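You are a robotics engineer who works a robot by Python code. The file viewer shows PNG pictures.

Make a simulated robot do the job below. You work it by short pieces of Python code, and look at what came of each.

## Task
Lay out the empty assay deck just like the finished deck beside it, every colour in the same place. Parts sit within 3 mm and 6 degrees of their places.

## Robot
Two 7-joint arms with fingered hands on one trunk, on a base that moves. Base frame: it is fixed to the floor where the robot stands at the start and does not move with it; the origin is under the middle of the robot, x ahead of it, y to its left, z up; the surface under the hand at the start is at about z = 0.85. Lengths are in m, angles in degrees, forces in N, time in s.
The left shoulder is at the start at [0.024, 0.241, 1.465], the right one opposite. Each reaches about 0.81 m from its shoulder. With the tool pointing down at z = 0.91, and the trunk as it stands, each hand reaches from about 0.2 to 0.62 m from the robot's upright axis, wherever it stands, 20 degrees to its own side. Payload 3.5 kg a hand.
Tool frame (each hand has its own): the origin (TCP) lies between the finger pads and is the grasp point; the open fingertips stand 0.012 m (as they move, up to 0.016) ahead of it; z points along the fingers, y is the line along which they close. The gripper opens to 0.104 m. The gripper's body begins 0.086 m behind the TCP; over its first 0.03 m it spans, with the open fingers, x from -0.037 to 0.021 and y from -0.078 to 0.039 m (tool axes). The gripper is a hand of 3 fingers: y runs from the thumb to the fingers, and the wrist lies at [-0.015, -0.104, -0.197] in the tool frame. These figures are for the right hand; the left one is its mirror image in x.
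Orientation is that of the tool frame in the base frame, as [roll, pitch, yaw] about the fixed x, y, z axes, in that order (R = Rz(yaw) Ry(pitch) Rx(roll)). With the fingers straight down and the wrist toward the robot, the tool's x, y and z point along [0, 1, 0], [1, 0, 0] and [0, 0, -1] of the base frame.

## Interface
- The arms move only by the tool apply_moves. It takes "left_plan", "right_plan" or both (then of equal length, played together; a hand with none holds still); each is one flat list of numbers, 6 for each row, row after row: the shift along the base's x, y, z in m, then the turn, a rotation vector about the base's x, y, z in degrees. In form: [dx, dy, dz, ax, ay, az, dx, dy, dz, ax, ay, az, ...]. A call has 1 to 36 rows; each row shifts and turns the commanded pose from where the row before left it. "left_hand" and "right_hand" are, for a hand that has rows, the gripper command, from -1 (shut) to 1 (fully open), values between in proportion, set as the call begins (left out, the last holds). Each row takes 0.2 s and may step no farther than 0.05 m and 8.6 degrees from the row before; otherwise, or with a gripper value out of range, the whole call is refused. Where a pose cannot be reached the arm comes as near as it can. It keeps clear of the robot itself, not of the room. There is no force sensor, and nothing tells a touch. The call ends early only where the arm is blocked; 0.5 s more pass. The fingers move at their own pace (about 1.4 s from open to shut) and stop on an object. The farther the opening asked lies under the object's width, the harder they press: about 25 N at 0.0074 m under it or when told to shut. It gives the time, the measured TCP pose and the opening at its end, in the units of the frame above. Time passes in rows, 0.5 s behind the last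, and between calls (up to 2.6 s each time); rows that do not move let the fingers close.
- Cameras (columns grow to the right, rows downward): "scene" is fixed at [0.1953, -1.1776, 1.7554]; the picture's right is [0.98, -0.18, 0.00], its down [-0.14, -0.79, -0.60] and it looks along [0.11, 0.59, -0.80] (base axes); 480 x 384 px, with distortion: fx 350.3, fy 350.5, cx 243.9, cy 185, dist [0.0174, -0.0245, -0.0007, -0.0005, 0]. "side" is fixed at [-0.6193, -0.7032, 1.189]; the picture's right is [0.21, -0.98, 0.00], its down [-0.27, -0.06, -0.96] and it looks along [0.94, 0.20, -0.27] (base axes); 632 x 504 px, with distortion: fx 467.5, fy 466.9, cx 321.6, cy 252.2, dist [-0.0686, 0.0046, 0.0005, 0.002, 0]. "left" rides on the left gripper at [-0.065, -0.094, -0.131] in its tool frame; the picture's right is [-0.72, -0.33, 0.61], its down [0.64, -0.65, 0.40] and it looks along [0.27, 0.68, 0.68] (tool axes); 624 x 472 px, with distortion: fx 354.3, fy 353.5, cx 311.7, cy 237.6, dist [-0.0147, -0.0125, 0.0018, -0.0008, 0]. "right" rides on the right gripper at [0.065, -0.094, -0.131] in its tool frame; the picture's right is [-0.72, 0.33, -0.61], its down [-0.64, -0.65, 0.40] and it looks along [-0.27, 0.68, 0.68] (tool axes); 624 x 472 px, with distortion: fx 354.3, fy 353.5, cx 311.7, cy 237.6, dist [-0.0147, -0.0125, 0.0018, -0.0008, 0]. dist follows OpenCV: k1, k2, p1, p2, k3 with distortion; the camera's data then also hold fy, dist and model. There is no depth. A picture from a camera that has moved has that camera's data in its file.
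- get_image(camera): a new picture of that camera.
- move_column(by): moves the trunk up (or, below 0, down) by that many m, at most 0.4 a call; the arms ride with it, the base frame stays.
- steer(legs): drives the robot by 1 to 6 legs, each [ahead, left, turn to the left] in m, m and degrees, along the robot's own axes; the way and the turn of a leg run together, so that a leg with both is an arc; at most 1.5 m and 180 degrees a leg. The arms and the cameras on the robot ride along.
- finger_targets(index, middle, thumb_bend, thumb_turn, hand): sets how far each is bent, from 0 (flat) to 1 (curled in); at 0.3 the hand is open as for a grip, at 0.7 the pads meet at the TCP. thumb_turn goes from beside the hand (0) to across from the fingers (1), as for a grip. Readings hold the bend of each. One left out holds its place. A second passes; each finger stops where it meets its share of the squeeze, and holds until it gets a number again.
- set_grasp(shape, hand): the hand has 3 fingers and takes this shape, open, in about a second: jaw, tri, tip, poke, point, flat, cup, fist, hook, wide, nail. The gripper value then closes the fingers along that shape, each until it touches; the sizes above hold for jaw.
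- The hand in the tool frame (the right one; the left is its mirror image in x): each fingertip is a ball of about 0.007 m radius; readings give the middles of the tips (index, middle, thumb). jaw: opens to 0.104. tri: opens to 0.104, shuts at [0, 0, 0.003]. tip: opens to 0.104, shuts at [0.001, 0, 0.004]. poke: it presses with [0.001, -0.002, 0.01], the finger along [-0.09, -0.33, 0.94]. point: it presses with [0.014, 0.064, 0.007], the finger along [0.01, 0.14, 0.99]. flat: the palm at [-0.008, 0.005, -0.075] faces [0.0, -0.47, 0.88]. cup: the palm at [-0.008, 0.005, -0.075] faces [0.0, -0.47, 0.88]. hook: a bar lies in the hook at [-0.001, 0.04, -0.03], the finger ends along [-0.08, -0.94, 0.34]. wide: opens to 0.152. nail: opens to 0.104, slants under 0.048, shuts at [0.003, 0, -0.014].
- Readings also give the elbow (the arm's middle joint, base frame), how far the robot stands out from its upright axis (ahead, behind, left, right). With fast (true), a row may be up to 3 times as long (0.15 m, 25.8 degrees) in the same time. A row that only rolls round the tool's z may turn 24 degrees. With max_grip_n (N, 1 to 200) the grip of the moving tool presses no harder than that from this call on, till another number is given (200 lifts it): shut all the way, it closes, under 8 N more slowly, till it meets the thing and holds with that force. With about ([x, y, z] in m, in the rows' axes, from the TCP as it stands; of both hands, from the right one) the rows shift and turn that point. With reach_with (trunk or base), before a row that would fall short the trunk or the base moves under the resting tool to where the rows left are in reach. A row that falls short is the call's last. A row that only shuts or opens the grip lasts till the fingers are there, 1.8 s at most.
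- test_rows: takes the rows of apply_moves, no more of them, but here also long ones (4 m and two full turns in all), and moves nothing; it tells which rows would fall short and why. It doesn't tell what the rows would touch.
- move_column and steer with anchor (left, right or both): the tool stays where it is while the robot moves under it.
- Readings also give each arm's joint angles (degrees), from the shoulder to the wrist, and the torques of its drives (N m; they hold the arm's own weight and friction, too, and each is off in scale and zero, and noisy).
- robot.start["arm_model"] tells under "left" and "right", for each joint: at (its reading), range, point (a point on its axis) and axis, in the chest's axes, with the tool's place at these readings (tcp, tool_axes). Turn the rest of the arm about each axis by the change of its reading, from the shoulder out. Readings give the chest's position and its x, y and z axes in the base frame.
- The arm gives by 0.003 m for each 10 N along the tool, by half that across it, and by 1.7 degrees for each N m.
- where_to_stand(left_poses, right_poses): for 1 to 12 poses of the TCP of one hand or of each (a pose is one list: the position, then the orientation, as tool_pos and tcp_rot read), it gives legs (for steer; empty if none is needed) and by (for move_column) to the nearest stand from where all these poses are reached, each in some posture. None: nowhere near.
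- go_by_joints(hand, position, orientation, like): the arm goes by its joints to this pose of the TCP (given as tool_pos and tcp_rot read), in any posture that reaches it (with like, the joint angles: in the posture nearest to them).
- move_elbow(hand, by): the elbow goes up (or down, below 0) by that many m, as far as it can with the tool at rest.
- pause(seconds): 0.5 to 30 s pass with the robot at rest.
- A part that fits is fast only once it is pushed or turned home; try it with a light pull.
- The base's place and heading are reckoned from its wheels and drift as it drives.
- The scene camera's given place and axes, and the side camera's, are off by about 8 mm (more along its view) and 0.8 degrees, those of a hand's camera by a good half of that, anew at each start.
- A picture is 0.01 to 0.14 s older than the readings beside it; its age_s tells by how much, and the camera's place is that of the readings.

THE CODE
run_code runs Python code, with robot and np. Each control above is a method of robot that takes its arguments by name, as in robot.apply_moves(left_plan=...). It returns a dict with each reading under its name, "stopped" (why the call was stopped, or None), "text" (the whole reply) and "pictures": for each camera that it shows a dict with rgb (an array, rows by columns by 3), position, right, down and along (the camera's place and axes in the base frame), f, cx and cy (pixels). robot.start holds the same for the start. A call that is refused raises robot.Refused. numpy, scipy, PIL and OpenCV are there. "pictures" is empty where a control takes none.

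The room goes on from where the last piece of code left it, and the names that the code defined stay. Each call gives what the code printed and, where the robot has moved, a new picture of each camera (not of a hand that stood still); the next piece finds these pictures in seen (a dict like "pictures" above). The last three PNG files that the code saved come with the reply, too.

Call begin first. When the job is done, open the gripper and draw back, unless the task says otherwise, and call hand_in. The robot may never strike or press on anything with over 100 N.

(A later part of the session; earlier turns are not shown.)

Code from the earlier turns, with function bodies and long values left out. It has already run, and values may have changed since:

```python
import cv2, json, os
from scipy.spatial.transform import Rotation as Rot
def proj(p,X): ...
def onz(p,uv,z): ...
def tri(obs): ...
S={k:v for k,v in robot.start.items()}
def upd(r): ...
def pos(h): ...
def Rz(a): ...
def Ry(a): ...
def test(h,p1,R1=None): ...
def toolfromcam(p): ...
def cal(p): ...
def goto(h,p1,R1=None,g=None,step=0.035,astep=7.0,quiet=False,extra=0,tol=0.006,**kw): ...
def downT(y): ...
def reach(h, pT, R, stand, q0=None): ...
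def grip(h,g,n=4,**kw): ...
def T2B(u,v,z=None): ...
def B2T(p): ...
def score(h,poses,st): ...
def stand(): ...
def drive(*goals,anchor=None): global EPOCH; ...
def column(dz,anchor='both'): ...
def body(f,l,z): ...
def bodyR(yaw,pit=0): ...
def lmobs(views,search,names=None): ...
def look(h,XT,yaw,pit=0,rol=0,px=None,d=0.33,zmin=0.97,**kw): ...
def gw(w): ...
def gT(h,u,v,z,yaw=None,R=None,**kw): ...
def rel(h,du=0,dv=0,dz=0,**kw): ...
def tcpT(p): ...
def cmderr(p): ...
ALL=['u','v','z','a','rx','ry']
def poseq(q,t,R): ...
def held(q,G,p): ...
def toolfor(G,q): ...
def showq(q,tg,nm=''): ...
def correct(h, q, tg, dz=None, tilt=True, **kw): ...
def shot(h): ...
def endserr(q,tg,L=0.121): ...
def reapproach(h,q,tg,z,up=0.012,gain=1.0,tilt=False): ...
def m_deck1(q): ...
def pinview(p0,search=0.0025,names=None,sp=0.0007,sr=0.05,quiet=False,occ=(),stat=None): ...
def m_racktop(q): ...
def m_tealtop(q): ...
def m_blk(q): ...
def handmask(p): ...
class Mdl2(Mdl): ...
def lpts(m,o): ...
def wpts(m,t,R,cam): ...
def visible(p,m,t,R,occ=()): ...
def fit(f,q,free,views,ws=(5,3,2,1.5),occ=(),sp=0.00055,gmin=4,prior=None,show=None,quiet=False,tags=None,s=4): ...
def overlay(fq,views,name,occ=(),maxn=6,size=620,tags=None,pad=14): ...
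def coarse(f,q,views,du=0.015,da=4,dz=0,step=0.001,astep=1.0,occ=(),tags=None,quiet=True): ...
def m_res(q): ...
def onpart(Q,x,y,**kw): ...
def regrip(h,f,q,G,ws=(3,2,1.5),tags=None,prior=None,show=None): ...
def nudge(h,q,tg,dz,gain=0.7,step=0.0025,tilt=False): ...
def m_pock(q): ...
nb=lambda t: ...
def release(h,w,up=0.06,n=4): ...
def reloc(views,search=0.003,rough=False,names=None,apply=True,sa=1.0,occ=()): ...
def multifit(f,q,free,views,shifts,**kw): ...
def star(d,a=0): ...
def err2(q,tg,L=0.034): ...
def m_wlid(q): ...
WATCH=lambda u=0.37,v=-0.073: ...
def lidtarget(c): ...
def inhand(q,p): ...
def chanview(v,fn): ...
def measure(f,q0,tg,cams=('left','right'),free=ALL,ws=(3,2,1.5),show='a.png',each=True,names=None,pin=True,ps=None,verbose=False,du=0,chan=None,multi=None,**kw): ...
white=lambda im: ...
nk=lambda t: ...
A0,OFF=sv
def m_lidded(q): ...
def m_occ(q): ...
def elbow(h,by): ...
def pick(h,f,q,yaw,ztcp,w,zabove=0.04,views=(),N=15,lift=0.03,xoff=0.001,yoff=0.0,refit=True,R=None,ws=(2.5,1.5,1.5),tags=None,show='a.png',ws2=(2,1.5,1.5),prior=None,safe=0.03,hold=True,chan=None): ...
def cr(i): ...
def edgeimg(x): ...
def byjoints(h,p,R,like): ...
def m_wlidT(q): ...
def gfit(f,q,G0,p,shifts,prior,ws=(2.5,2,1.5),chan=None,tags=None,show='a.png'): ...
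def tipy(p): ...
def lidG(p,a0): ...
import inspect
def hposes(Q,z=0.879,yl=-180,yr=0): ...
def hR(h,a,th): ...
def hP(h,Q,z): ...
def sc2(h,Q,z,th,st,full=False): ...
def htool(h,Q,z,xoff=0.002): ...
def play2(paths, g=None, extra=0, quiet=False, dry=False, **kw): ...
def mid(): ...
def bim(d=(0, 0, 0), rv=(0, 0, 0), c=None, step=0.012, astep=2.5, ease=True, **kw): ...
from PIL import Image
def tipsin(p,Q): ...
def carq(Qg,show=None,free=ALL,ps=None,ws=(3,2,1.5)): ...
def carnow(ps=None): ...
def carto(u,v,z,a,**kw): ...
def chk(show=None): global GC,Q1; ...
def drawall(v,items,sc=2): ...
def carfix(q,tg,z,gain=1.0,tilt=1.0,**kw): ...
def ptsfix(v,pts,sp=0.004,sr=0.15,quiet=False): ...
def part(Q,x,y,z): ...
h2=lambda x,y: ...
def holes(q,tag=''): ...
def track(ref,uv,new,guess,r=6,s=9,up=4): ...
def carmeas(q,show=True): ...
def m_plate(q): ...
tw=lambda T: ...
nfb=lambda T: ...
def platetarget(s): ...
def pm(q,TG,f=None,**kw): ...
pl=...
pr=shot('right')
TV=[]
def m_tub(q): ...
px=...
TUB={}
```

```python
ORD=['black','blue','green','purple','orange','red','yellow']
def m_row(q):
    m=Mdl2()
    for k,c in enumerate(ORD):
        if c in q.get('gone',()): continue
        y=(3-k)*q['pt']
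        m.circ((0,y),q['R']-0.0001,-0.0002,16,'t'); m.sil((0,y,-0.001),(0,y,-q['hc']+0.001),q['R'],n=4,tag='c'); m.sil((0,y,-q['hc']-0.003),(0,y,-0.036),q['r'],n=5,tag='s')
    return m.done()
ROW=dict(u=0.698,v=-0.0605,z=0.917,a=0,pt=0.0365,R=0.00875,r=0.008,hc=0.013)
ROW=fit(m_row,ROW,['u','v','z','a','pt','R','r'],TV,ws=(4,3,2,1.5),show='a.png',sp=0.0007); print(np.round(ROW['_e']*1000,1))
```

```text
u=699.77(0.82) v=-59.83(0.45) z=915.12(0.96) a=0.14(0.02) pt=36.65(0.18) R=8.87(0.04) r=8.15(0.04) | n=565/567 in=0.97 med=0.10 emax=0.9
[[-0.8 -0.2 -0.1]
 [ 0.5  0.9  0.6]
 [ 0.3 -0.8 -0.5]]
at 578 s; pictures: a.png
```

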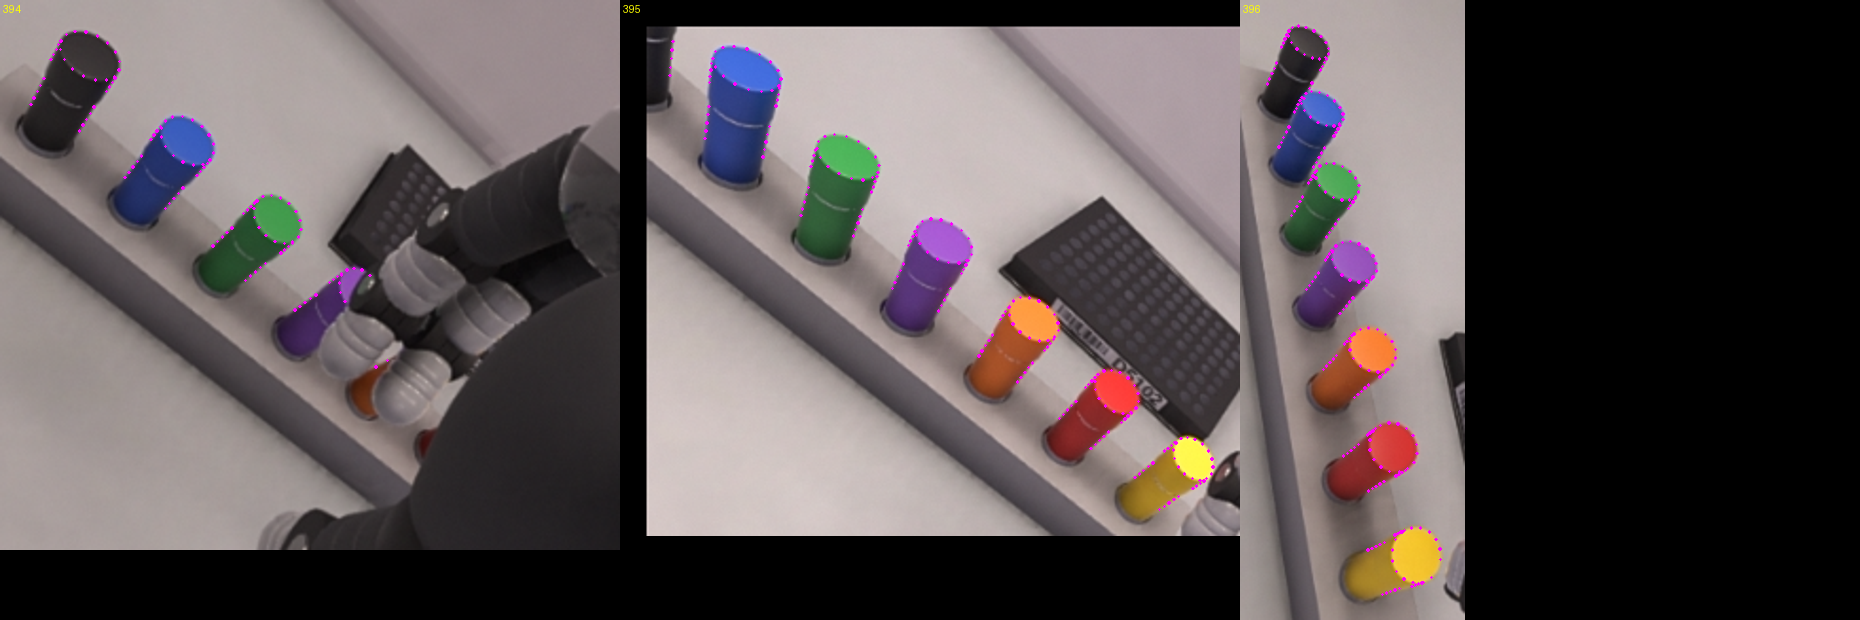

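```python
def tubepos(c):
    k=ORD.index(c); return np.array([ROW['u'],ROW['v'],ROW['z']])+Rz(ROW['a']).apply([0,(3-ORD.index(c))*ROW['pt'],0])
X=tubepos('green'); r=gT('right',X[0]-0.002,X[1],0.98,0,g=gw(0.034),quiet=True); r=gT('right',X[0]-0.002,X[1],0.942,0,step=0.015,extra=1)
p=shot('right'); TV.append(p); print(cmderr(p))
ROW=fit(m_row,ROW,['u','v','z','a','pt','R','r'],TV,ws=(3,2,1.5),sp=0.0007); print(np.round(ROW['_e']*1000,1))
R2=fit(m_row,dict(ROW,pt=0.036),['u','v','z','a','R','r'],TV,ws=(4,3,2,1.5),sp=0.0007); print(np.round(R2['_e']*1000,1))
overlay([(m_row,ROW)],[dict(cal(p),position=cal(p)['position']+ROW['_e'][-1],fixed=True)],'a.png')
```

```text
right err mm [ 0.2  0.7 -1.7] deg [-0.04 -0.09 -0.08] w 0.0339
(array([ 0.6,  0. , -0.9]), array([-0.01, -0.09, -0.05]))
u=698.91(0.59) v=-60.40(0.35) z=916.48(0.72) a=0.15(0.02) pt=36.41(0.13) R=8.82(0.03) r=8.09(0.03) | n=646/734 in=0.94 med=0.13 emax=1.2
[[-0.9 -1.2  0.2]
 [ 0.6  0.7  0.8]
 [ 0.2 -0.5 -0.4]
 [ 0.1  1.  -0.6]]
u=697.56(0.35) v=-60.72(0.35) z=918.66(0.35) a=0.16(0.01) R=8.72(0.01) r=8.02(0.02) | n=730/734 in=0.95 med=0.11 emax=2.3
[[-0.8 -2.3  0.4]
 [ 1.3  0.8  1. ]
 [ 0.4  0.5 -0.4]
 [-0.9  0.9 -1.1]]
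at 581 s; pictures: scene, right, side, a.png
```

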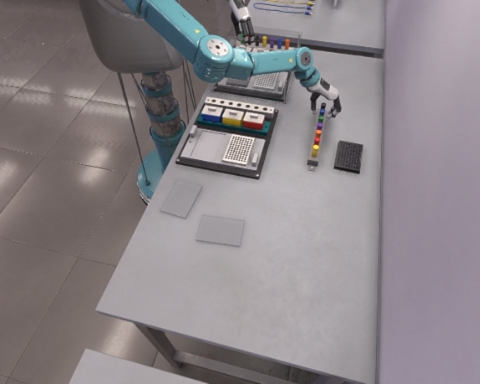

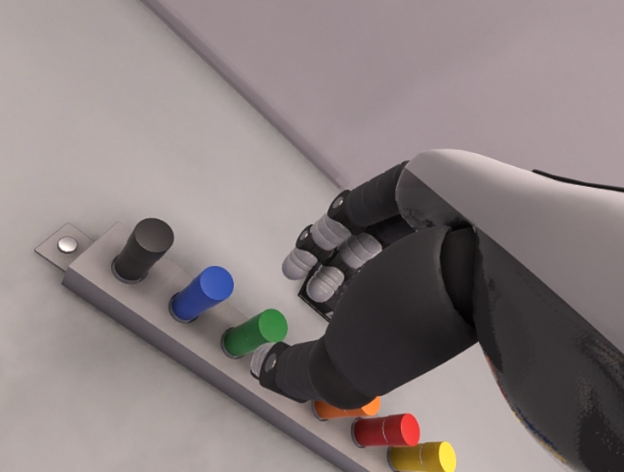

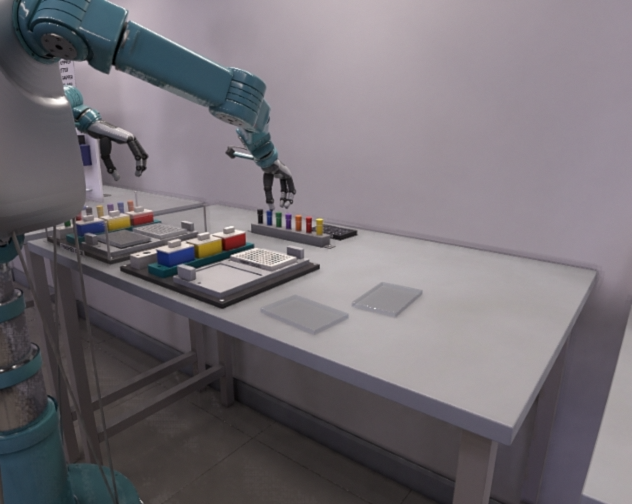

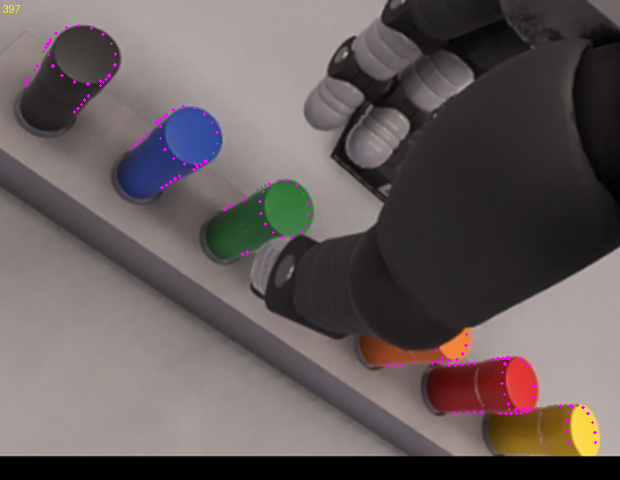

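```python
ROW=fit(m_row,R2,['u','v','z','a','pt','R','r'],TV,ws=(2,1.5),sp=0.0007); print(np.round(ROW['_e']*1000,1))
TQ=dict(a=0,rx=0,ry=0,R=ROW['R'],r=ROW['r'],hc=0.014,vis=0.036)
def tubepick(c,p=None,N=7,dzg=0.005):
    global ROW
    X=tubepos(c)
    if p is None:
        r=gT('right',X[0],X[1],0.985,0,g=gw(0.034),quiet=True); assert not r['bad']
        r=gT('right',X[0],X[1],0.943,0,step=0.015,extra=1,quiet=True); assert not r['bad']; p=shot('right')
    rw=multifit(m_row,ROW,['u','v','z'],[p],[{'u':a*0.0015,'v':b*0.0015} for a in(-1,0,1) for b in(-1,0,1)],ws=(2.5,1.5),prior=dict(z=0.001),sp=0.0001)
    X=X+[rw[k]-ROW[k] for k in 'uvz']; tp,tR=toolfromcam(p); d=X-B2T(tp); print(c,'row off',np.round([(rw[k]-ROW[k])*1000 for k in 'uvz'],1),rw['_n'],round(rw['_in'],2),'rel',np.round(d*1000,1))
    assert rw['_in']>0.8 and np.abs(d[:2]).max()<0.007
    r=rel('right',du=d[0],dv=d[1],dz=d[2]-dzg,step=0.008,quiet=True,extra=1)
    p2=shot('right'); print('rel',np.round((X-B2T(toolfromcam(p2)[0]))*1000,1),cmderr(p2)[0])
    grip('right',-1,6,max_grip_n=N); print('shut',S['right_grip_width'],S['right_fingertips']); p3=shot('right')
    rel('right',dz=0.03,step=0.005,quiet=True); rel('right',dz=0.028,step=0.01,quiet=True,extra=1); p4=shot('right'); print('lifted',S['right_grip_width'],S['right_fingertips'],cmderr(p4)[0])
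    ROW['gone']=tuple(ROW.get('gone',()))+(c,)
    Image.fromarray(np.hstack([cv2.resize(q['rgb'][200:420,180:400],None,fx=2.7,fy=2.7,interpolation=cv2.INTER_CUBIC) for q in(p2,p3,p4)])).save('b.png')
    return X,p3,p4
X,p3,p4=tubepick('green',p)
```

```text
u=698.68(0.59) v=-60.73(0.35) z=917.23(0.71) a=0.16(0.01) pt=36.29(0.13) R=8.79(0.03) r=8.09(0.03) | n=676/735 in=0.93 med=0.13 emax=1.5
[[-1.  -1.5  0.6]
 [ 0.9  0.4  1. ]
 [ 0.3 -0.5 -0.3]
 [-0.2  1.5 -1.3]]
green row off [ 0.8 -1.3  1.3] 165 0.94 rel [  0.6  -2.2 -23.1]
rel [ 1.1 -1.7  5.9] [-0.5  1.2 -1.2]
shut 0.0099 [[0.0083, 0.0118, 0.0038], [-0.0094, 0.0116, 0.0042], [-0.0003, -0.0125, 0.0031]]
lifted 0.0099 [[0.0083, 0.0118, 0.0038], [-0.0094, 0.0116, 0.0042], [-0.0003, -0.0125, 0.0031]] [-0.4 -0.3  2.1]
at 587 s; pictures: scene, right, side, b.png
```

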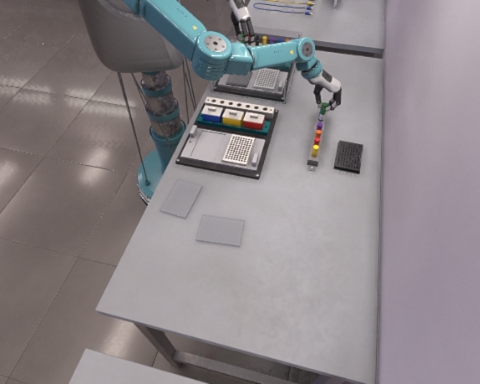

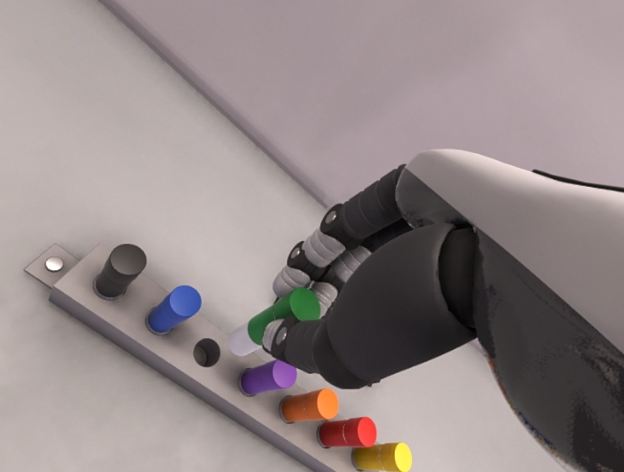

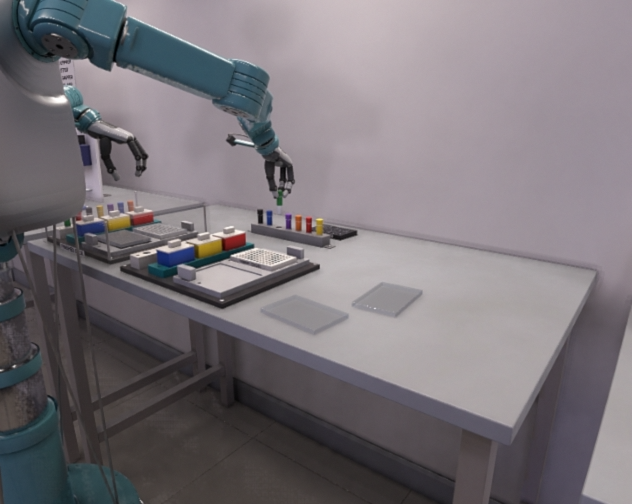

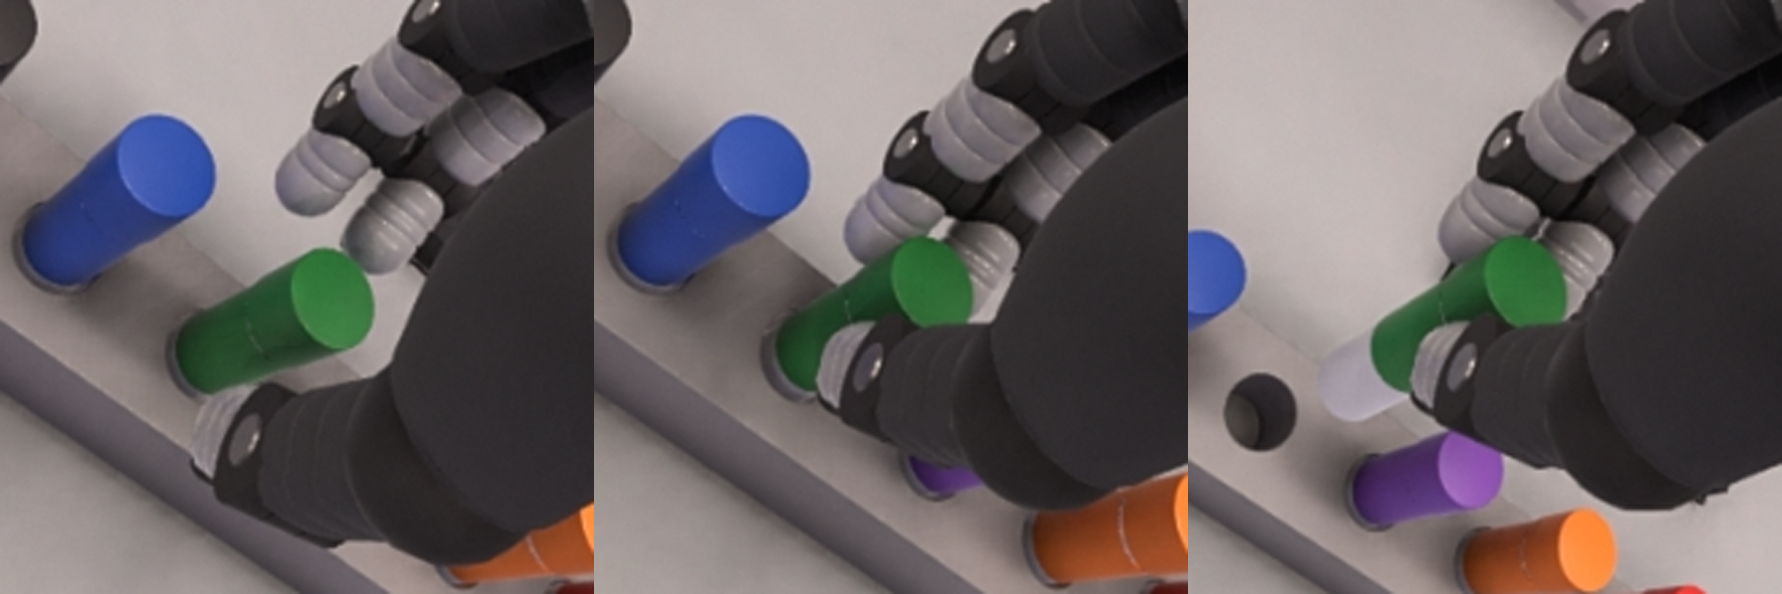

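```python
r=gT('right',0.60,0.0,0.98,40,step=0.025); r=gT('right',0.45,0.007,0.985,100,step=0.025,extra=1)
ps=[shot('left'),shot('right')]; print(S['right_joint angles'],S['right_grip_width'])
tp,tR=toolfromcam(ps[1]); top=B2T(tp+tR.apply([0,0,-0.006]))
q=dict(TQ,u=top[0],v=top[1],z=top[2])
V=[pinview(p) for p in ps]
def crop(v,X,r=45,sc=7):
    c=proj(v,X); M=np.array([[1/sc,0,c[0]-r],[0,1/sc,c[1]-r]]); return cv2.warpAffine(v['rgb'],M,(2*r*sc,2*r*sc),flags=cv2.INTER_CUBIC|cv2.WARP_INVERSE_MAP)
Xc=T2B(top[0],top[1],top[2]-0.035)
Image.fromarray(np.hstack([crop(V[0],Xc,45,8),crop(V[1],Xc,60,6)])).save('a.png')
q=multifit(m_tub,q,['u','v','z','rx','ry'],V,[{'u':a*0.0015,'v':b*0.0015} for a in(-1,0,1) for b in(-1,0,1)],ws=(3,2,1.5),prior=dict(rx=2,ry=2,z=0.002),sp=0.0003); print({k:round(float(q[k]),4) for k in ALL},q['_n'],q['_in'])
overlay([(m_tub,q)],V,'b.png')
```

```text
right err mm [-0.4  0.1  0.8] deg [ 0.15 -0.16 -0.08] w 0.0
right err mm [-0.6  0.8  0.7] deg [-0.05 -0.19  0.12] w 0.0
[54.6, 74.9, -75.3, 110.2, 104.1, -46.9, -55.9] 0.0
pin left [ 0.42  0.31  0.51 -0.02  0.03 -0.01] eFL:0.2 edges 481 0.19
pin right [ 0.69 -0.16  0.11 -0.02  0.03  0.05] fNR:0.0 edges 153 0.13
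{'u': 0.4435, 'v': 0.0175, 'z': 0.9906, 'a': 0.0, 'rx': -0.3288, 'ry': 0.3896} 10 1.0
at 591 s; pictures: scene, right, side, a.png, b.png
```

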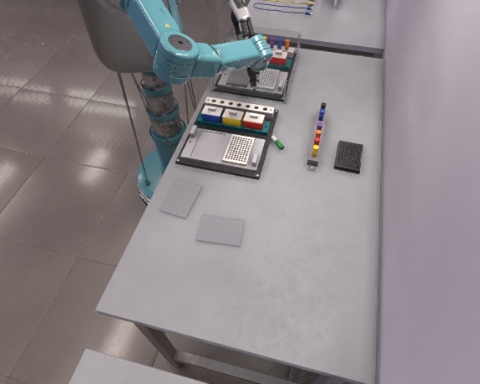

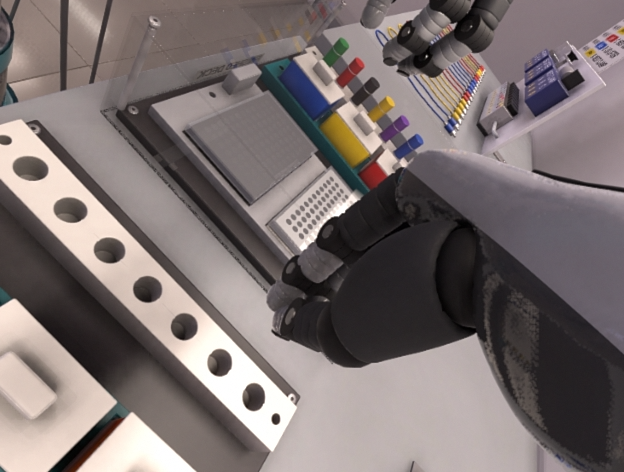

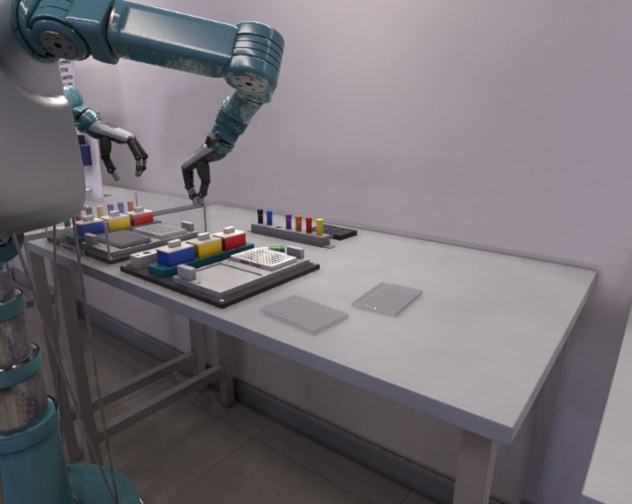

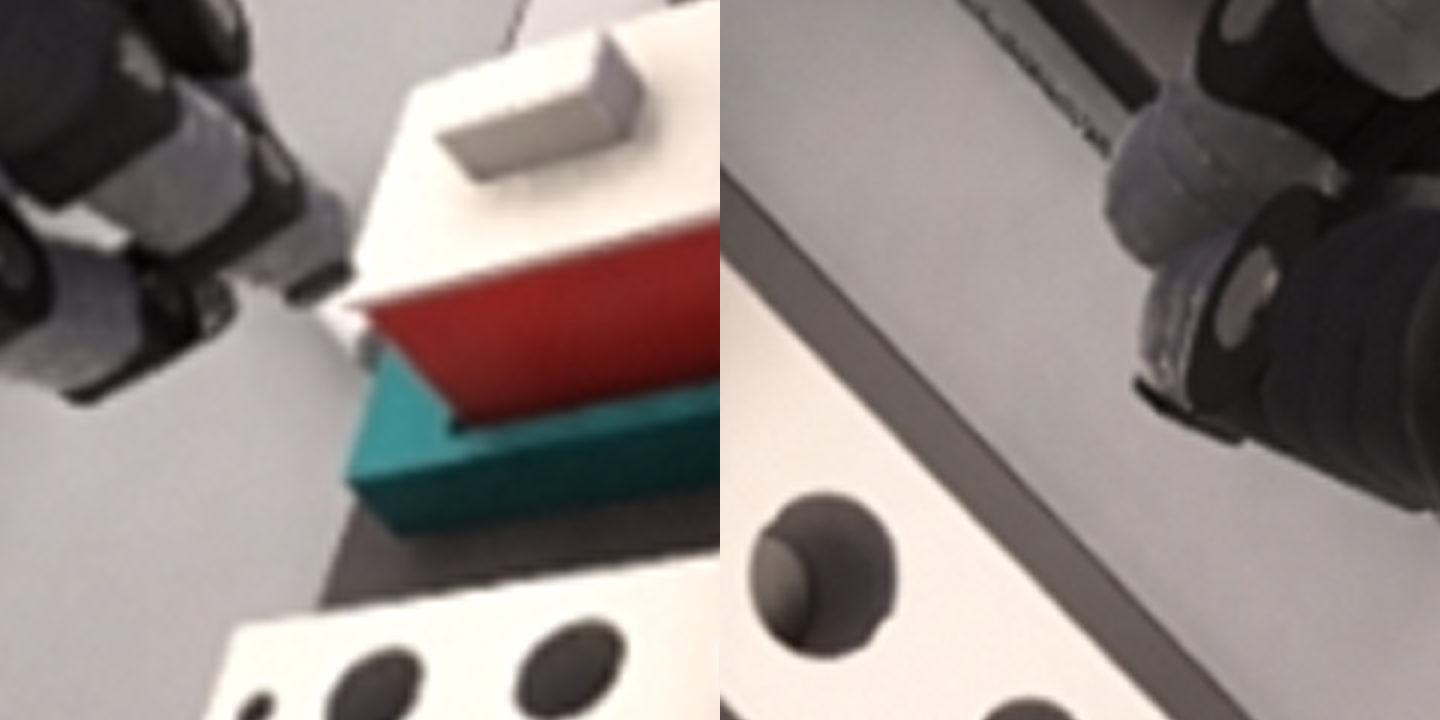

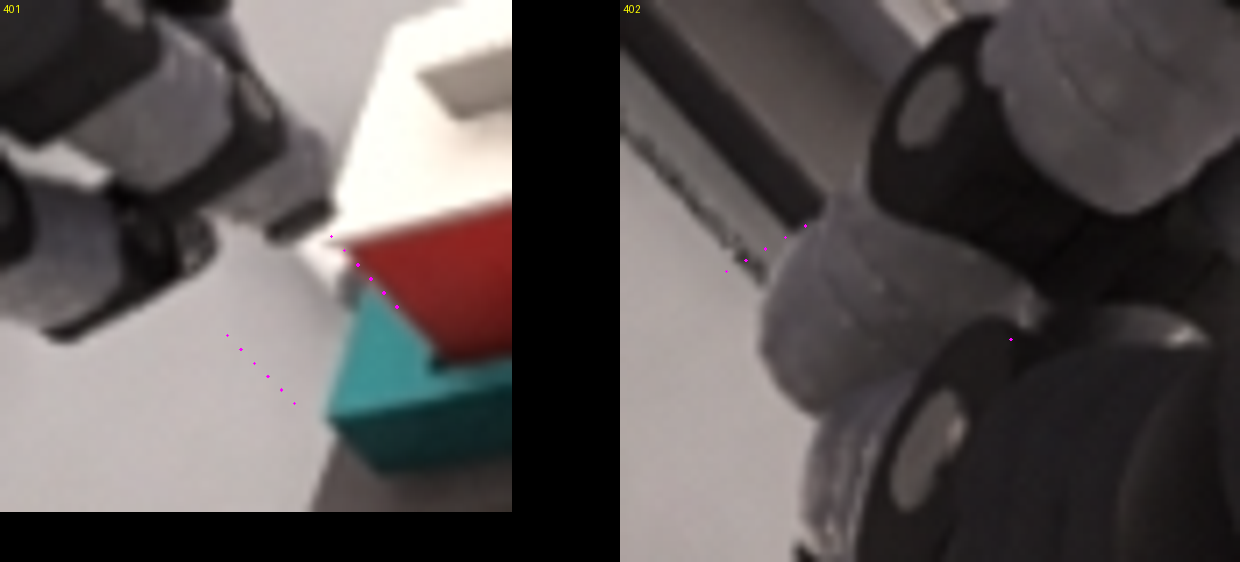

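```python
r=upd(robot.set_grasp(shape='jaw',hand='right')); grip('right',gw(0.034),4)
GV=[]
for u,v,z,yw in[(0.58,-0.20,0.96,60),(0.53,-0.19,0.97,10),(0.66,-0.22,0.98,90)]:
    t=test('right',T2B(u,v,z),downT(yw))
    if 'every' in t: r=gT('right',u,v,z,yw,extra=1,quiet=True); GV.append(shot('right'))
    else: print(t)
X=onz(seen['scene'],(279,143),0.857); print(B2T(X))
Image.fromarray(np.hstack([crop(cal(p),X,110,3) for p in GV])).save('a.png'); print([proj(cal(p),X) for p in GV])
```

```text
right hand would fall short: row 8 (row 8: the arm is stretched; short by 0.015 m and 9.0 degrees; the last pose is in reach with the trunk moved by -0.1 m; with reach_with the robot looks for a place from which the rows are in reach)
[ 0.59025386 -0.12598551  0.857     ]
[array([225.19822038, 255.27625739]), array([195.51300061, 240.4667171 ])]
at 598 s; pictures: scene, right, side, a.png
```

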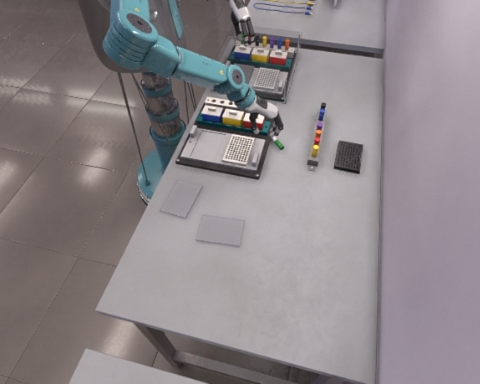

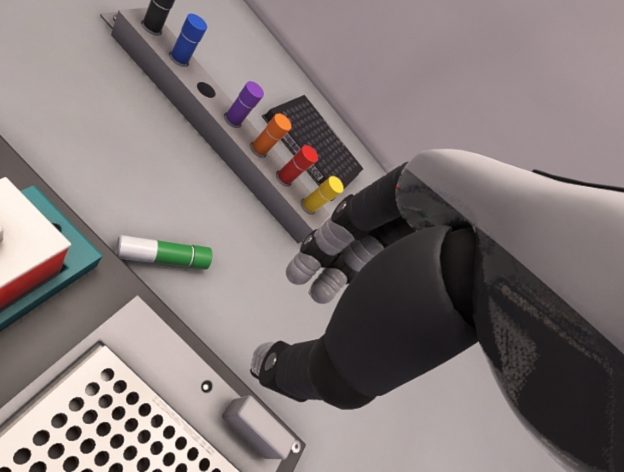

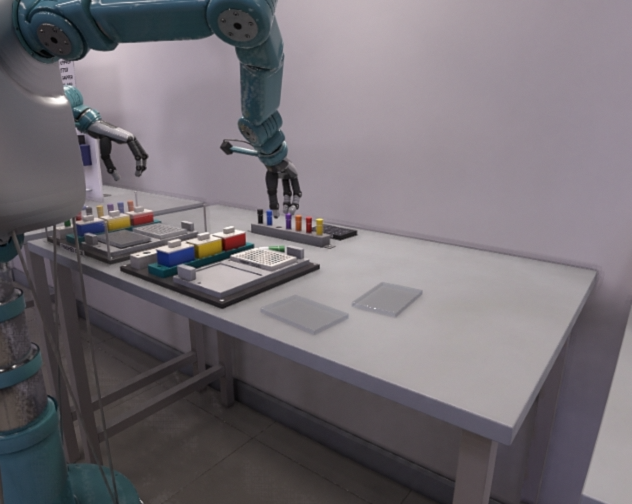

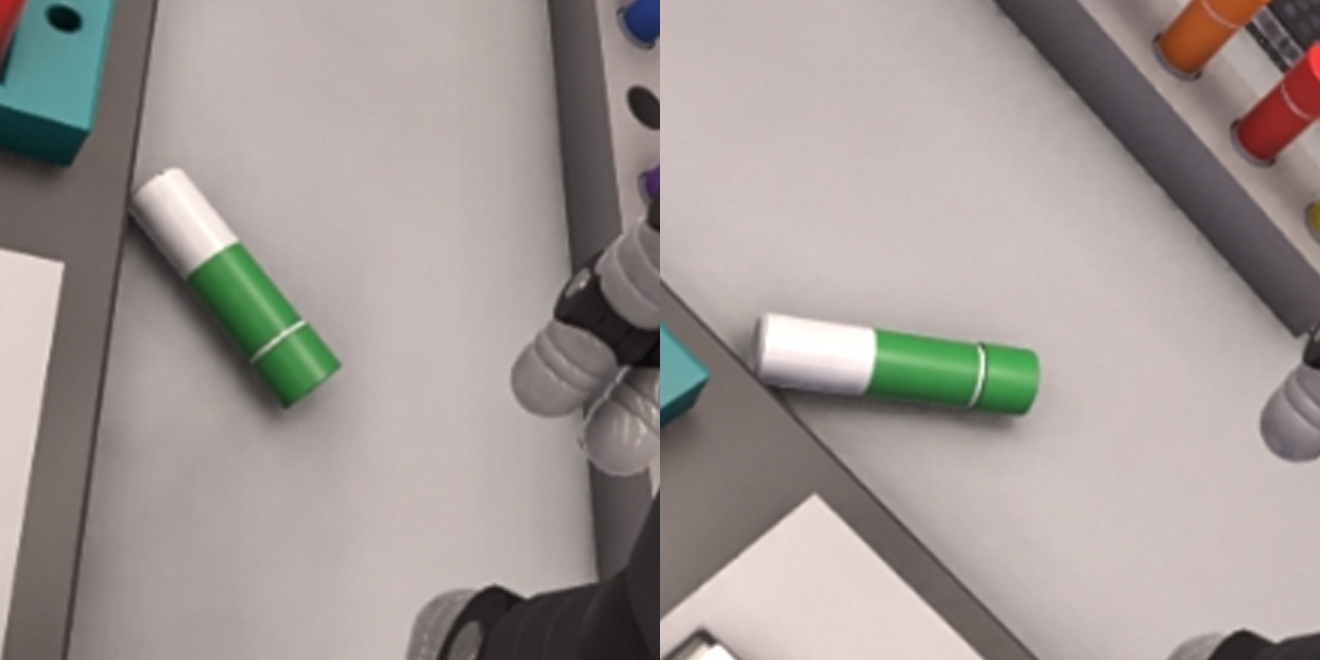

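```python
def ring(m,z,rr,n,tag,cap=0):
    a=np.arange(n)*2*np.pi/n; N=np.c_[np.cos(a),np.sin(a),0*a]
    m.P.append(np.c_[rr*np.cos(a),rr*np.sin(a),np.full(n,z)]); m.T.append(np.c_[-np.sin(a),np.cos(a),0*a]); m.N.append(np.c_[N,N if cap==0 else np.tile([0,0,cap],(n,1))]); m.tag+=[tag]*n
def m_tubf(q):
    m=Mdl2(); ring(m,-0.0002,q['R']-0.0001,20,'t',1)
    m.sil((0,0,-0.001),(0,0,-0.012),q['R'],n=5,tag='c')
    m.sil((0,0,-0.017),(0,0,-q['Lc']+0.001),q['r'],n=8,tag='s')
    m.sil((0,0,-q['Lc']-0.001),(0,0,-q['Lt']+0.003),q['r2'],n=8,tag='w')
    ring(m,-q['Lc'],q['r'],20,'k'); ring(m,-q['Lt']+q['ch'],q['r2'],24,'e')
    return m.done()
def lying(q):
    m=m_tubf(q); Rm=Ry(90).as_matrix()
    m.P=m.P@Rm.T; m.T=m.T@Rm.T; m.N=np.c_[m.N[:,:3]@Rm.T,m.N[:,3:]@Rm.T]; return m
def fromcrop(p,x,y): c=proj(cal(p),X); return (c[0]-110+x/3,c[1]-110+y/3)
top=B2T(onz(cal(GV[0]),fromcrop(GV[0],313,385),0.8578)); bot=B2T(onz(cal(GV[0]),fromcrop(GV[0],153,188),0.857)); print(top,bot,np.linalg.norm(top-bot))
a0=np.degrees(np.arctan2(*(top-bot)[[1,0]]))
q=dict(u=top[0],v=top[1],z=0.8578,a=a0,rx=0,ry=-0.7,R=0.00875,r=0.00805,r2=0.008,Lc=0.041,Lt=float(np.linalg.norm(top-bot)),ch=0.001)
q=coarse(lying,q,GV,0.003,3,step=0.001,astep=1)
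q=fit(lying,q,['u','v','a','R','r','r2','Lc','Lt'],GV,ws=(3,2,1.5),show='a.png'); GL=q
```

```text
[ 0.58588563 -0.14248044  0.8578    ] [ 0.54205504 -0.09801264  0.857     ] 0.062443130441632855
u=586.88(0.45) v=-142.73(0.41) a=-45.52(0.12) R=8.52(0.08) r=7.89(0.06) r2=8.05(0.05) Lc=40.21(0.12) Lt=63.28(0.21) | n=131/139 in=0.95 med=0.13 emax=0.4
at 598 s; pictures: a.png
```

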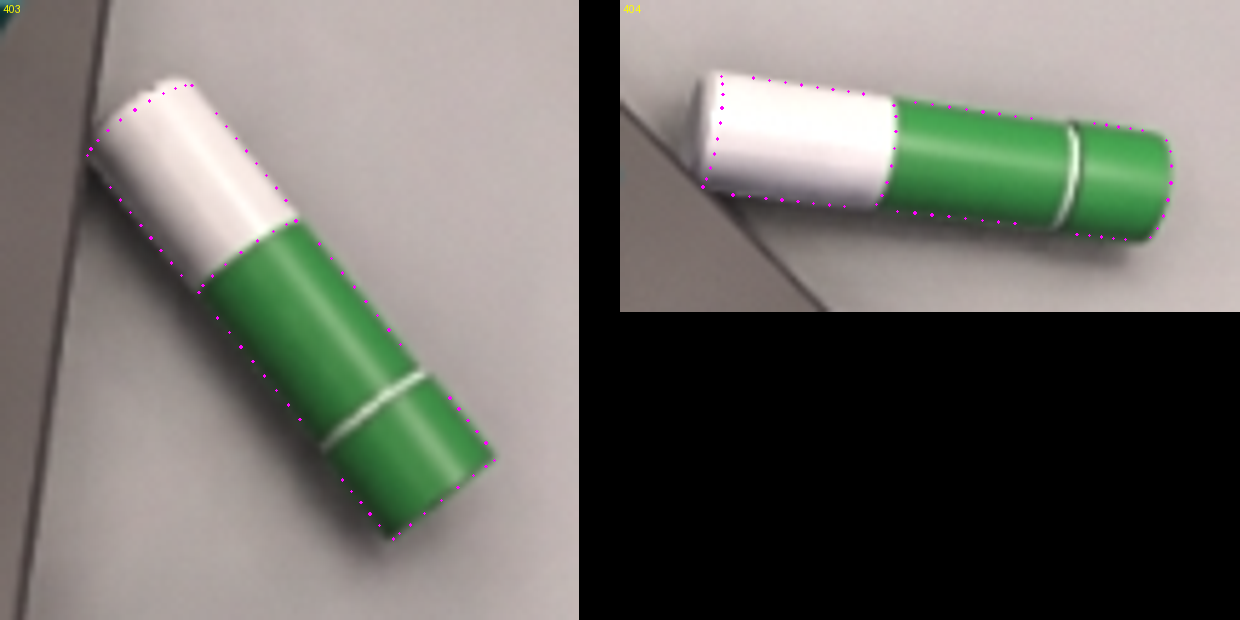

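```python
MH=Rot.from_matrix(np.array([[0,0,-1],[0,1,0],[1,0,0]],float).T)
Rh=lambda psi: Rz(A0+psi)*MH
def sc3(h,pT,R,st,full=False):
    b=reach(h,pT,R,st); s=int(min(b[3],b[1][3]-20)-b[2]*5000)
    return (s,np.round(b[1]).astype(int).tolist(),np.round(b[4],2).tolist()) if full else s
gp=np.array([GL['u'],GL['v'],0])-Rz(GL['a']).apply([0.0215,0,0]); gp[2]=0.8635; print(gp)
for st in[(0.01,v,hd,-0.22) for v in(-0.5,-0.4,-0.3) for hd in(-10,5,20)]:
    print('pick L',st,sc3('left',gp,downT(GL['a']+90),st,True))
for st in[(u,v,hd,-0.22) for u in(-0.2,-0.3) for v in(-0.35,-0.25) for hd in(0,20)]:
    print('put L',st,sc3('left',(0.294,0.007,0.912),Rh(0),st,True),sc3('left',(0.294,0.007,0.96),Rh(0),st))
```

```text
[ 0.57181498 -0.1273927   0.8635    ]
pick L (0.01, -0.5, -10, -0.22) (46, [65, 60, -89, 87, 38, -69, 99], [0.27, -0.05, 1.17])
pick L (0.01, -0.5, 5, -0.22) (46, [70, 35, -92, 67, 41, -65, 88], [0.24, -0.09, 1.16])
pick L (0.01, -0.5, 20, -0.22) (8, [72, 3, -93, 29, 48, -53, 69], [0.22, -0.18, 1.15])
pick L (0.01, -0.4, -10, -0.22) (35, [66, 49, -90, 89, 37, -80, 107], [0.31, 0.0, 1.16])
pick L (0.01, -0.4, 5, -0.22) (40, [70, 24, -93, 68, 38, -74, 97], [0.27, -0.04, 1.15])
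pick L (0.01, -0.4, 20, -0.22) (14, [70, -5, -91, 34, 40, -62, 80], [0.23, -0.12, 1.14])
pick L (0.01, -0.3, -10, -0.22) (28, [69, 34, -93, 84, 39, -87, 114], [0.34, 0.03, 1.15])
pick L (0.01, -0.3, 5, -0.22) (33, [70, 10, -93, 61, 38, -80, 102], [0.29, -0.01, 1.14])
pick L (0.01, -0.3, 20, -0.22) (-153, [68, -22, -89, 14, 37, -62, 80], [0.23, -0.11, 1.15])
put L (-0.2, -0.35, 0, -0.22) (18, [42, 45, -95, 92, -36, -97, -145], [-0.03, 0.08, 1.07]) 14
put L (-0.2, -0.35, 20, -0.22) (27, [55, 21, -107, 73, -32, -84, -144], [-0.07, 0.04, 1.07]) 25
put L (-0.2, -0.25, 0, -0.22) (9, [40, 31, -92, 89, -38, -105, -153], [-0.01, 0.12, 1.04]) 4
put L (-0.2, -0.25, 20, -0.22) (21, [53, 9, -108, 70, -30, -93, -149], [-0.05, 0.08, 1.05]) 15
put L (-0.3, -0.35, 0, -0.22) (30, [54, 33, -103, 68, -25, -84, -140], [-0.07, 0.03, 1.08]) 26
put L (-0.3, -0.35, 20, -0.22) (6, [53, -1, -97, 27, -38, -59, -138], [-0.13, -0.07, 1.06]) 27
put L (-0.3, -0.25, 0, -0.22) (21, [55, 20, -105, 65, -21, -93, -143], [-0.04, 0.07, 1.07]) 16
put L (-0.3, -0.25, 20, -0.22) (-5, [50, -17, -95, 14, -40, -62, -140], [-0.12, -0.05, 1.06]) 19
at 598 s; pictures: none, as the robot has not moved
```

```python
from scipy.spatial.transform import Slerp
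def trace(h,way,q0,n=8):
    # way: [(pT,R,stand)]
    q=q0; out=[]
    for (p0,R0,s0),(p1,R1,s1) in zip(way,way[1:]):
        sl=Slerp([0,1],Rot.concatenate([R0,R1]))
        for t in np.linspace(0,1,n+1)[1:]:
            b=reach(h,(1-t)*np.array(p0)+t*np.array(p1),sl(t),(1-t)*np.array(s0)+t*np.array(s1),q0=q); q=b[1]; out.append((int(b[3]-b[2]*5000),np.round(q).astype(int).tolist()))
    return out
Rp=downT(GL['a']+90)
sL=(0.01,-0.45,0,-0.22); sL2=(-0.25,-0.33,12,-0.22)
for o in trace('left',[(gp,Rp,sL),((0.55,-0.2,1.0),Rh(-45),sL),((0.294,0.007,0.96),Rh(-10),sL2)],[68,40,-92,75,40,-70,95],6): print('L',o)
sR=(0.005,0.12,24,-0.2); sR2=(-0.25,0.12,10,-0.2)
q0=reach('right',gp,Rp,sR); print(q0[0],np.round(q0[1]))
for o in trace('right',[(gp,Rp,sR),((0.55,-0.1,1.02),Rh(-10),sR),((0.294,0.007,0.96),Rh(0),sR2)],[50,70,-70,100,80,-40,0],6): print('R',o)
```

```text
L (48, [60, 47, -78, 89, 30, -67, 103])
L (45, [46, 53, -63, 98, 22, -59, 110])
L (40, [27, 51, -42, 104, 14, -50, 112])
L (38, [10, 40, -20, 106, 10, -39, 106])
L (38, [3, 29, -8, 105, 12, -25, 99])
L (41, [0, 21, -5, 102, 17, -10, 95])
L (36, [1, 13, -2, 101, 15, -11, 89])
L (29, [2, 6, 1, 99, 9, -11, 87])
L (22, [4, -1, 4, 96, 0, -10, 89])
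L (15, [6, -7, 7, 93, -11, -8, 93])
L (8, [9, -14, 11, 88, -23, -4, 97])
L (-17, [13, -22, 19, 84, -20, 1, 85])
54.78004191076699 [  9.  71. -29.  89.  82. -36. -19.]
R (40, [37, 83, -70, 104, 46, -20, 17])
R (29, [28, 87, -64, 114, 5, -26, 44])
R (22, [23, 88, -64, 121, -20, -36, 54])
R (19, [19, 88, -65, 125, -39, -46, 55])
R (18, [16, 88, -66, 126, -55, -53, 52])
R (20, [12, 87, -66, 124, -70, -59, 49])
R (22, [13, 81, -63, 121, -70, -53, 45])
R (25, [15, 75, -62, 118, -71, -47, 42])
R (29, [17, 68, -61, 115, -72, -41, 40])
R (32, [19, 62, -61, 111, -74, -36, 39])
R (36, [22, 56, -62, 107, -77, -32, 38])
R (41, [24, 51, -63, 103, -80, -28, 40])
at 598 s; pictures: none, as the robot has not moved
```

```python
r=gT('right',0.60,-0.15,0.985,5,quiet=True)
r=upd(robot.set_grasp(shape='tip',hand='right')); print(S['right_fingertips'],S['right_grip_width'])
for w in(0.034,0.022,0.014,0.034):
    r=grip('right',gw(w),5); print(w,S['right_fingertips'],S['right_grip_width'],S['right_bend'])
    if w==0.014: pa=shot('right')
pb=shot('right'); pl=shot('left')
Image.fromarray(np.hstack([cv2.resize(q['rgb'][180:420,200:440],None,fx=2.5,fy=2.5,interpolation=cv2.INTER_CUBIC) for q in(pa,pb)])).save('a.png')
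```

```text
[[0.001, 0.0578, 0.002], [-0.0095, -0.0038, -0.044], [0.0001, -0.0562, 0.0013]] 0.093
0.034 [[-0.0002, 0.0249, 0.0037], [-0.0096, -0.0034, -0.0468], [-0.0002, -0.0247, 0.0025]] 0.0344 [0.56, 0.93, 0.57, 1.0]
0.022 [[0.0003, 0.0187, 0.0045], [-0.0096, -0.0034, -0.0468], [-0.0003, -0.0196, 0.0024]] 0.0241 [0.61, 0.93, 0.61, 1.0]
0.014 [[0.0014, 0.0141, 0.004], [-0.0096, -0.0034, -0.0468], [-0.0001, -0.0139, 0.0027]] 0.0126 [0.63, 0.93, 0.65, 1.0]
0.034 [[-0.0003, 0.024, 0.0041], [-0.0096, -0.0034, -0.0468], [-0.0006, -0.0252, 0.0028]] 0.0305 [0.56, 0.93, 0.58, 1.0]
at 608 s; pictures: scene, right, side, a.png
```

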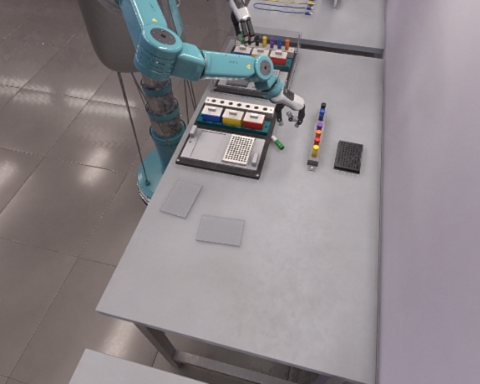

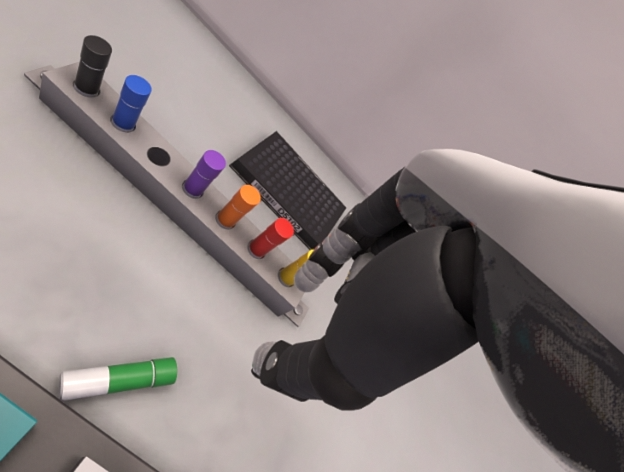

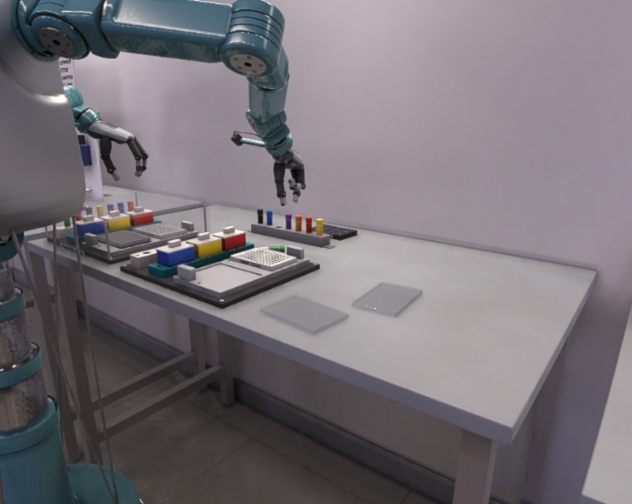

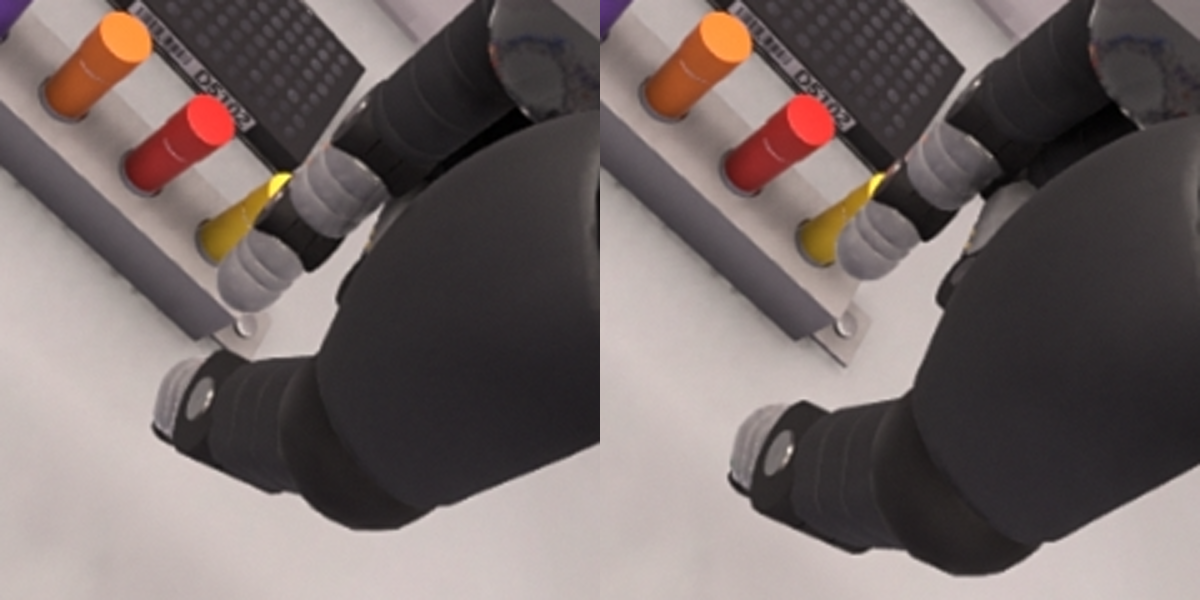

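```python
ROW['gone']=('green',)
TQ=dict(a=0,rx=0,ry=0,R=0.00875,r=0.00805,r2=0.008,hc=0.014,vis=0.036,Lc=0.0402,Lt=0.065,ch=0.002)
SH9=lambda s:[{'u':a*s,'v':b*s} for a in(-1,0,1) for b in(-1,0,1)]
def tubedown(c,dzg=0.005):
    X=tubepos(c)
    r=gT('right',X[0],X[1],0.98,0,g=gw(0.034),quiet=True); assert not r['bad']
    r=gT('right',X[0],X[1],0.943,0,step=0.015,extra=1,quiet=True); assert not r['bad']; p=shot('right')
    rw=multifit(m_row,ROW,['u','v','z'],[p],SH9(0.0015),ws=(2.5,1.5),prior=dict(z=0.001),sp=0.0001)
    X=X+[rw[k]-ROW[k] for k in 'uvz']; tp,tR=toolfromcam(p); d=X-B2T(tp); print(c,'row off',np.round([(rw[k]-ROW[k])*1000 for k in 'uvz'],1),rw['_n'],round(rw['_in'],2),'rel',np.round(d*1000,1))
    assert rw['_in']>0.75 and np.abs(d[:2]).max()<0.007
    r=rel('right',du=d[0],dv=d[1],dz=d[2]-dzg,step=0.008,quiet=True,extra=1)
    for i in range(5):
        p2=shot('right'); q=multifit(m_tub,dict(TQ,u=X[0],v=X[1],z=X[2]),['u','v'],[p2],SH9(0.001),ws=(2.5,1.5),sp=0.0001)
        tp,tR=toolfromcam(p2); xc=0.5*(p2['tips'][0,0]+p2['tips'][2,0]); d=np.array([q['u'],q['v'],q['z']])-B2T(tp+tR.apply([0.5*xc,0,0])); print('  rel',np.round(d*1000,1),q['_n'],round(q['_in'],2))
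        if abs(d[1])<0.0006 and abs(d[0])<0.0015 or i==4: break
        rel('right',du=0.6*d[0],dv=0.7*d[1],quiet=True,extra=1)
    return q,p2
def tubeG(G,p,free=('u','v','z','rx','ry'),f=None,prior=None,show=None):
    q=held(TQ,G,p); q=multifit(f or m_tub,q,list(free),[p],SH9(0.001),ws=(2.5,1.5,1.5),prior=prior or dict(rx=3,ry=3,z=0.0007,u=0.003,v=0.003),sp=0.0001)
    if show: overlay([(f or m_tub,q)],[p],show)
    G=inhand(q,p); ax=G[1].apply([0,0,-1]); print('G top',np.round(G[0]*1000,1),'axis',np.round(np.degrees(ax[:2]),1),q['_n'],round(q['_in'],2),'tips',np.round(p['tips'][[0,2]]*1000,1).tolist(),S[p['cam']+'_grip_width']); return G
q,p2=tubedown('red'); G=inhand(q,p2)
grip('right',gw(0.012),7,max_grip_n=5); G=tubeG(G,shot('right'))
rel('right',dz=0.008,step=0.004,quiet=True); G=tubeG(G,shot('right'))
for i in range(3):
    upd(robot.pause(seconds=3)); G=tubeG(G,shot('right'),show='a.png')
```

```text
red row off [-1.4 -0.1  0.6] 114 0.94 rel [ -0.4  -0.8 -25.2]
  rel [-0.2  1.6  5.1] 38 0.89
  rel [0.7 0.3 4.1] 39 0.95
G top [ 0.5 -1.2 -4.1] axis [-0.5  1.8] 20 0.95 tips [[0.4, 12.2, 4.5], [-0.3, -17.0, 3.0]] 0.012
G top [ 0.8 -1.  -4.3] axis [-0.8  1.6] 22 1.0 tips [[0.4, 12.2, 4.5], [-0.3, -17.0, 3.0]] 0.0131
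G top [ 1.  -0.1 -4.2] axis [-1.5  1.2] 24 0.96 tips [[0.8, 12.3, 3.8], [-0.5, -16.2, 3.3]] 0.0135
G top [ 1.  -0.  -4.1] axis [-1.5  1.2] 24 0.96 tips [[0.8, 12.3, 3.8], [-0.5, -16.2, 3.3]] 0.0135
G top [ 1.  -0.1 -4.2] axis [-1.4  1.1] 23 1.0 tips [[0.8, 12.3, 3.8], [-0.5, -16.2, 3.3]] 0.0135
at 625 s; pictures: scene, right, side, a.png
```

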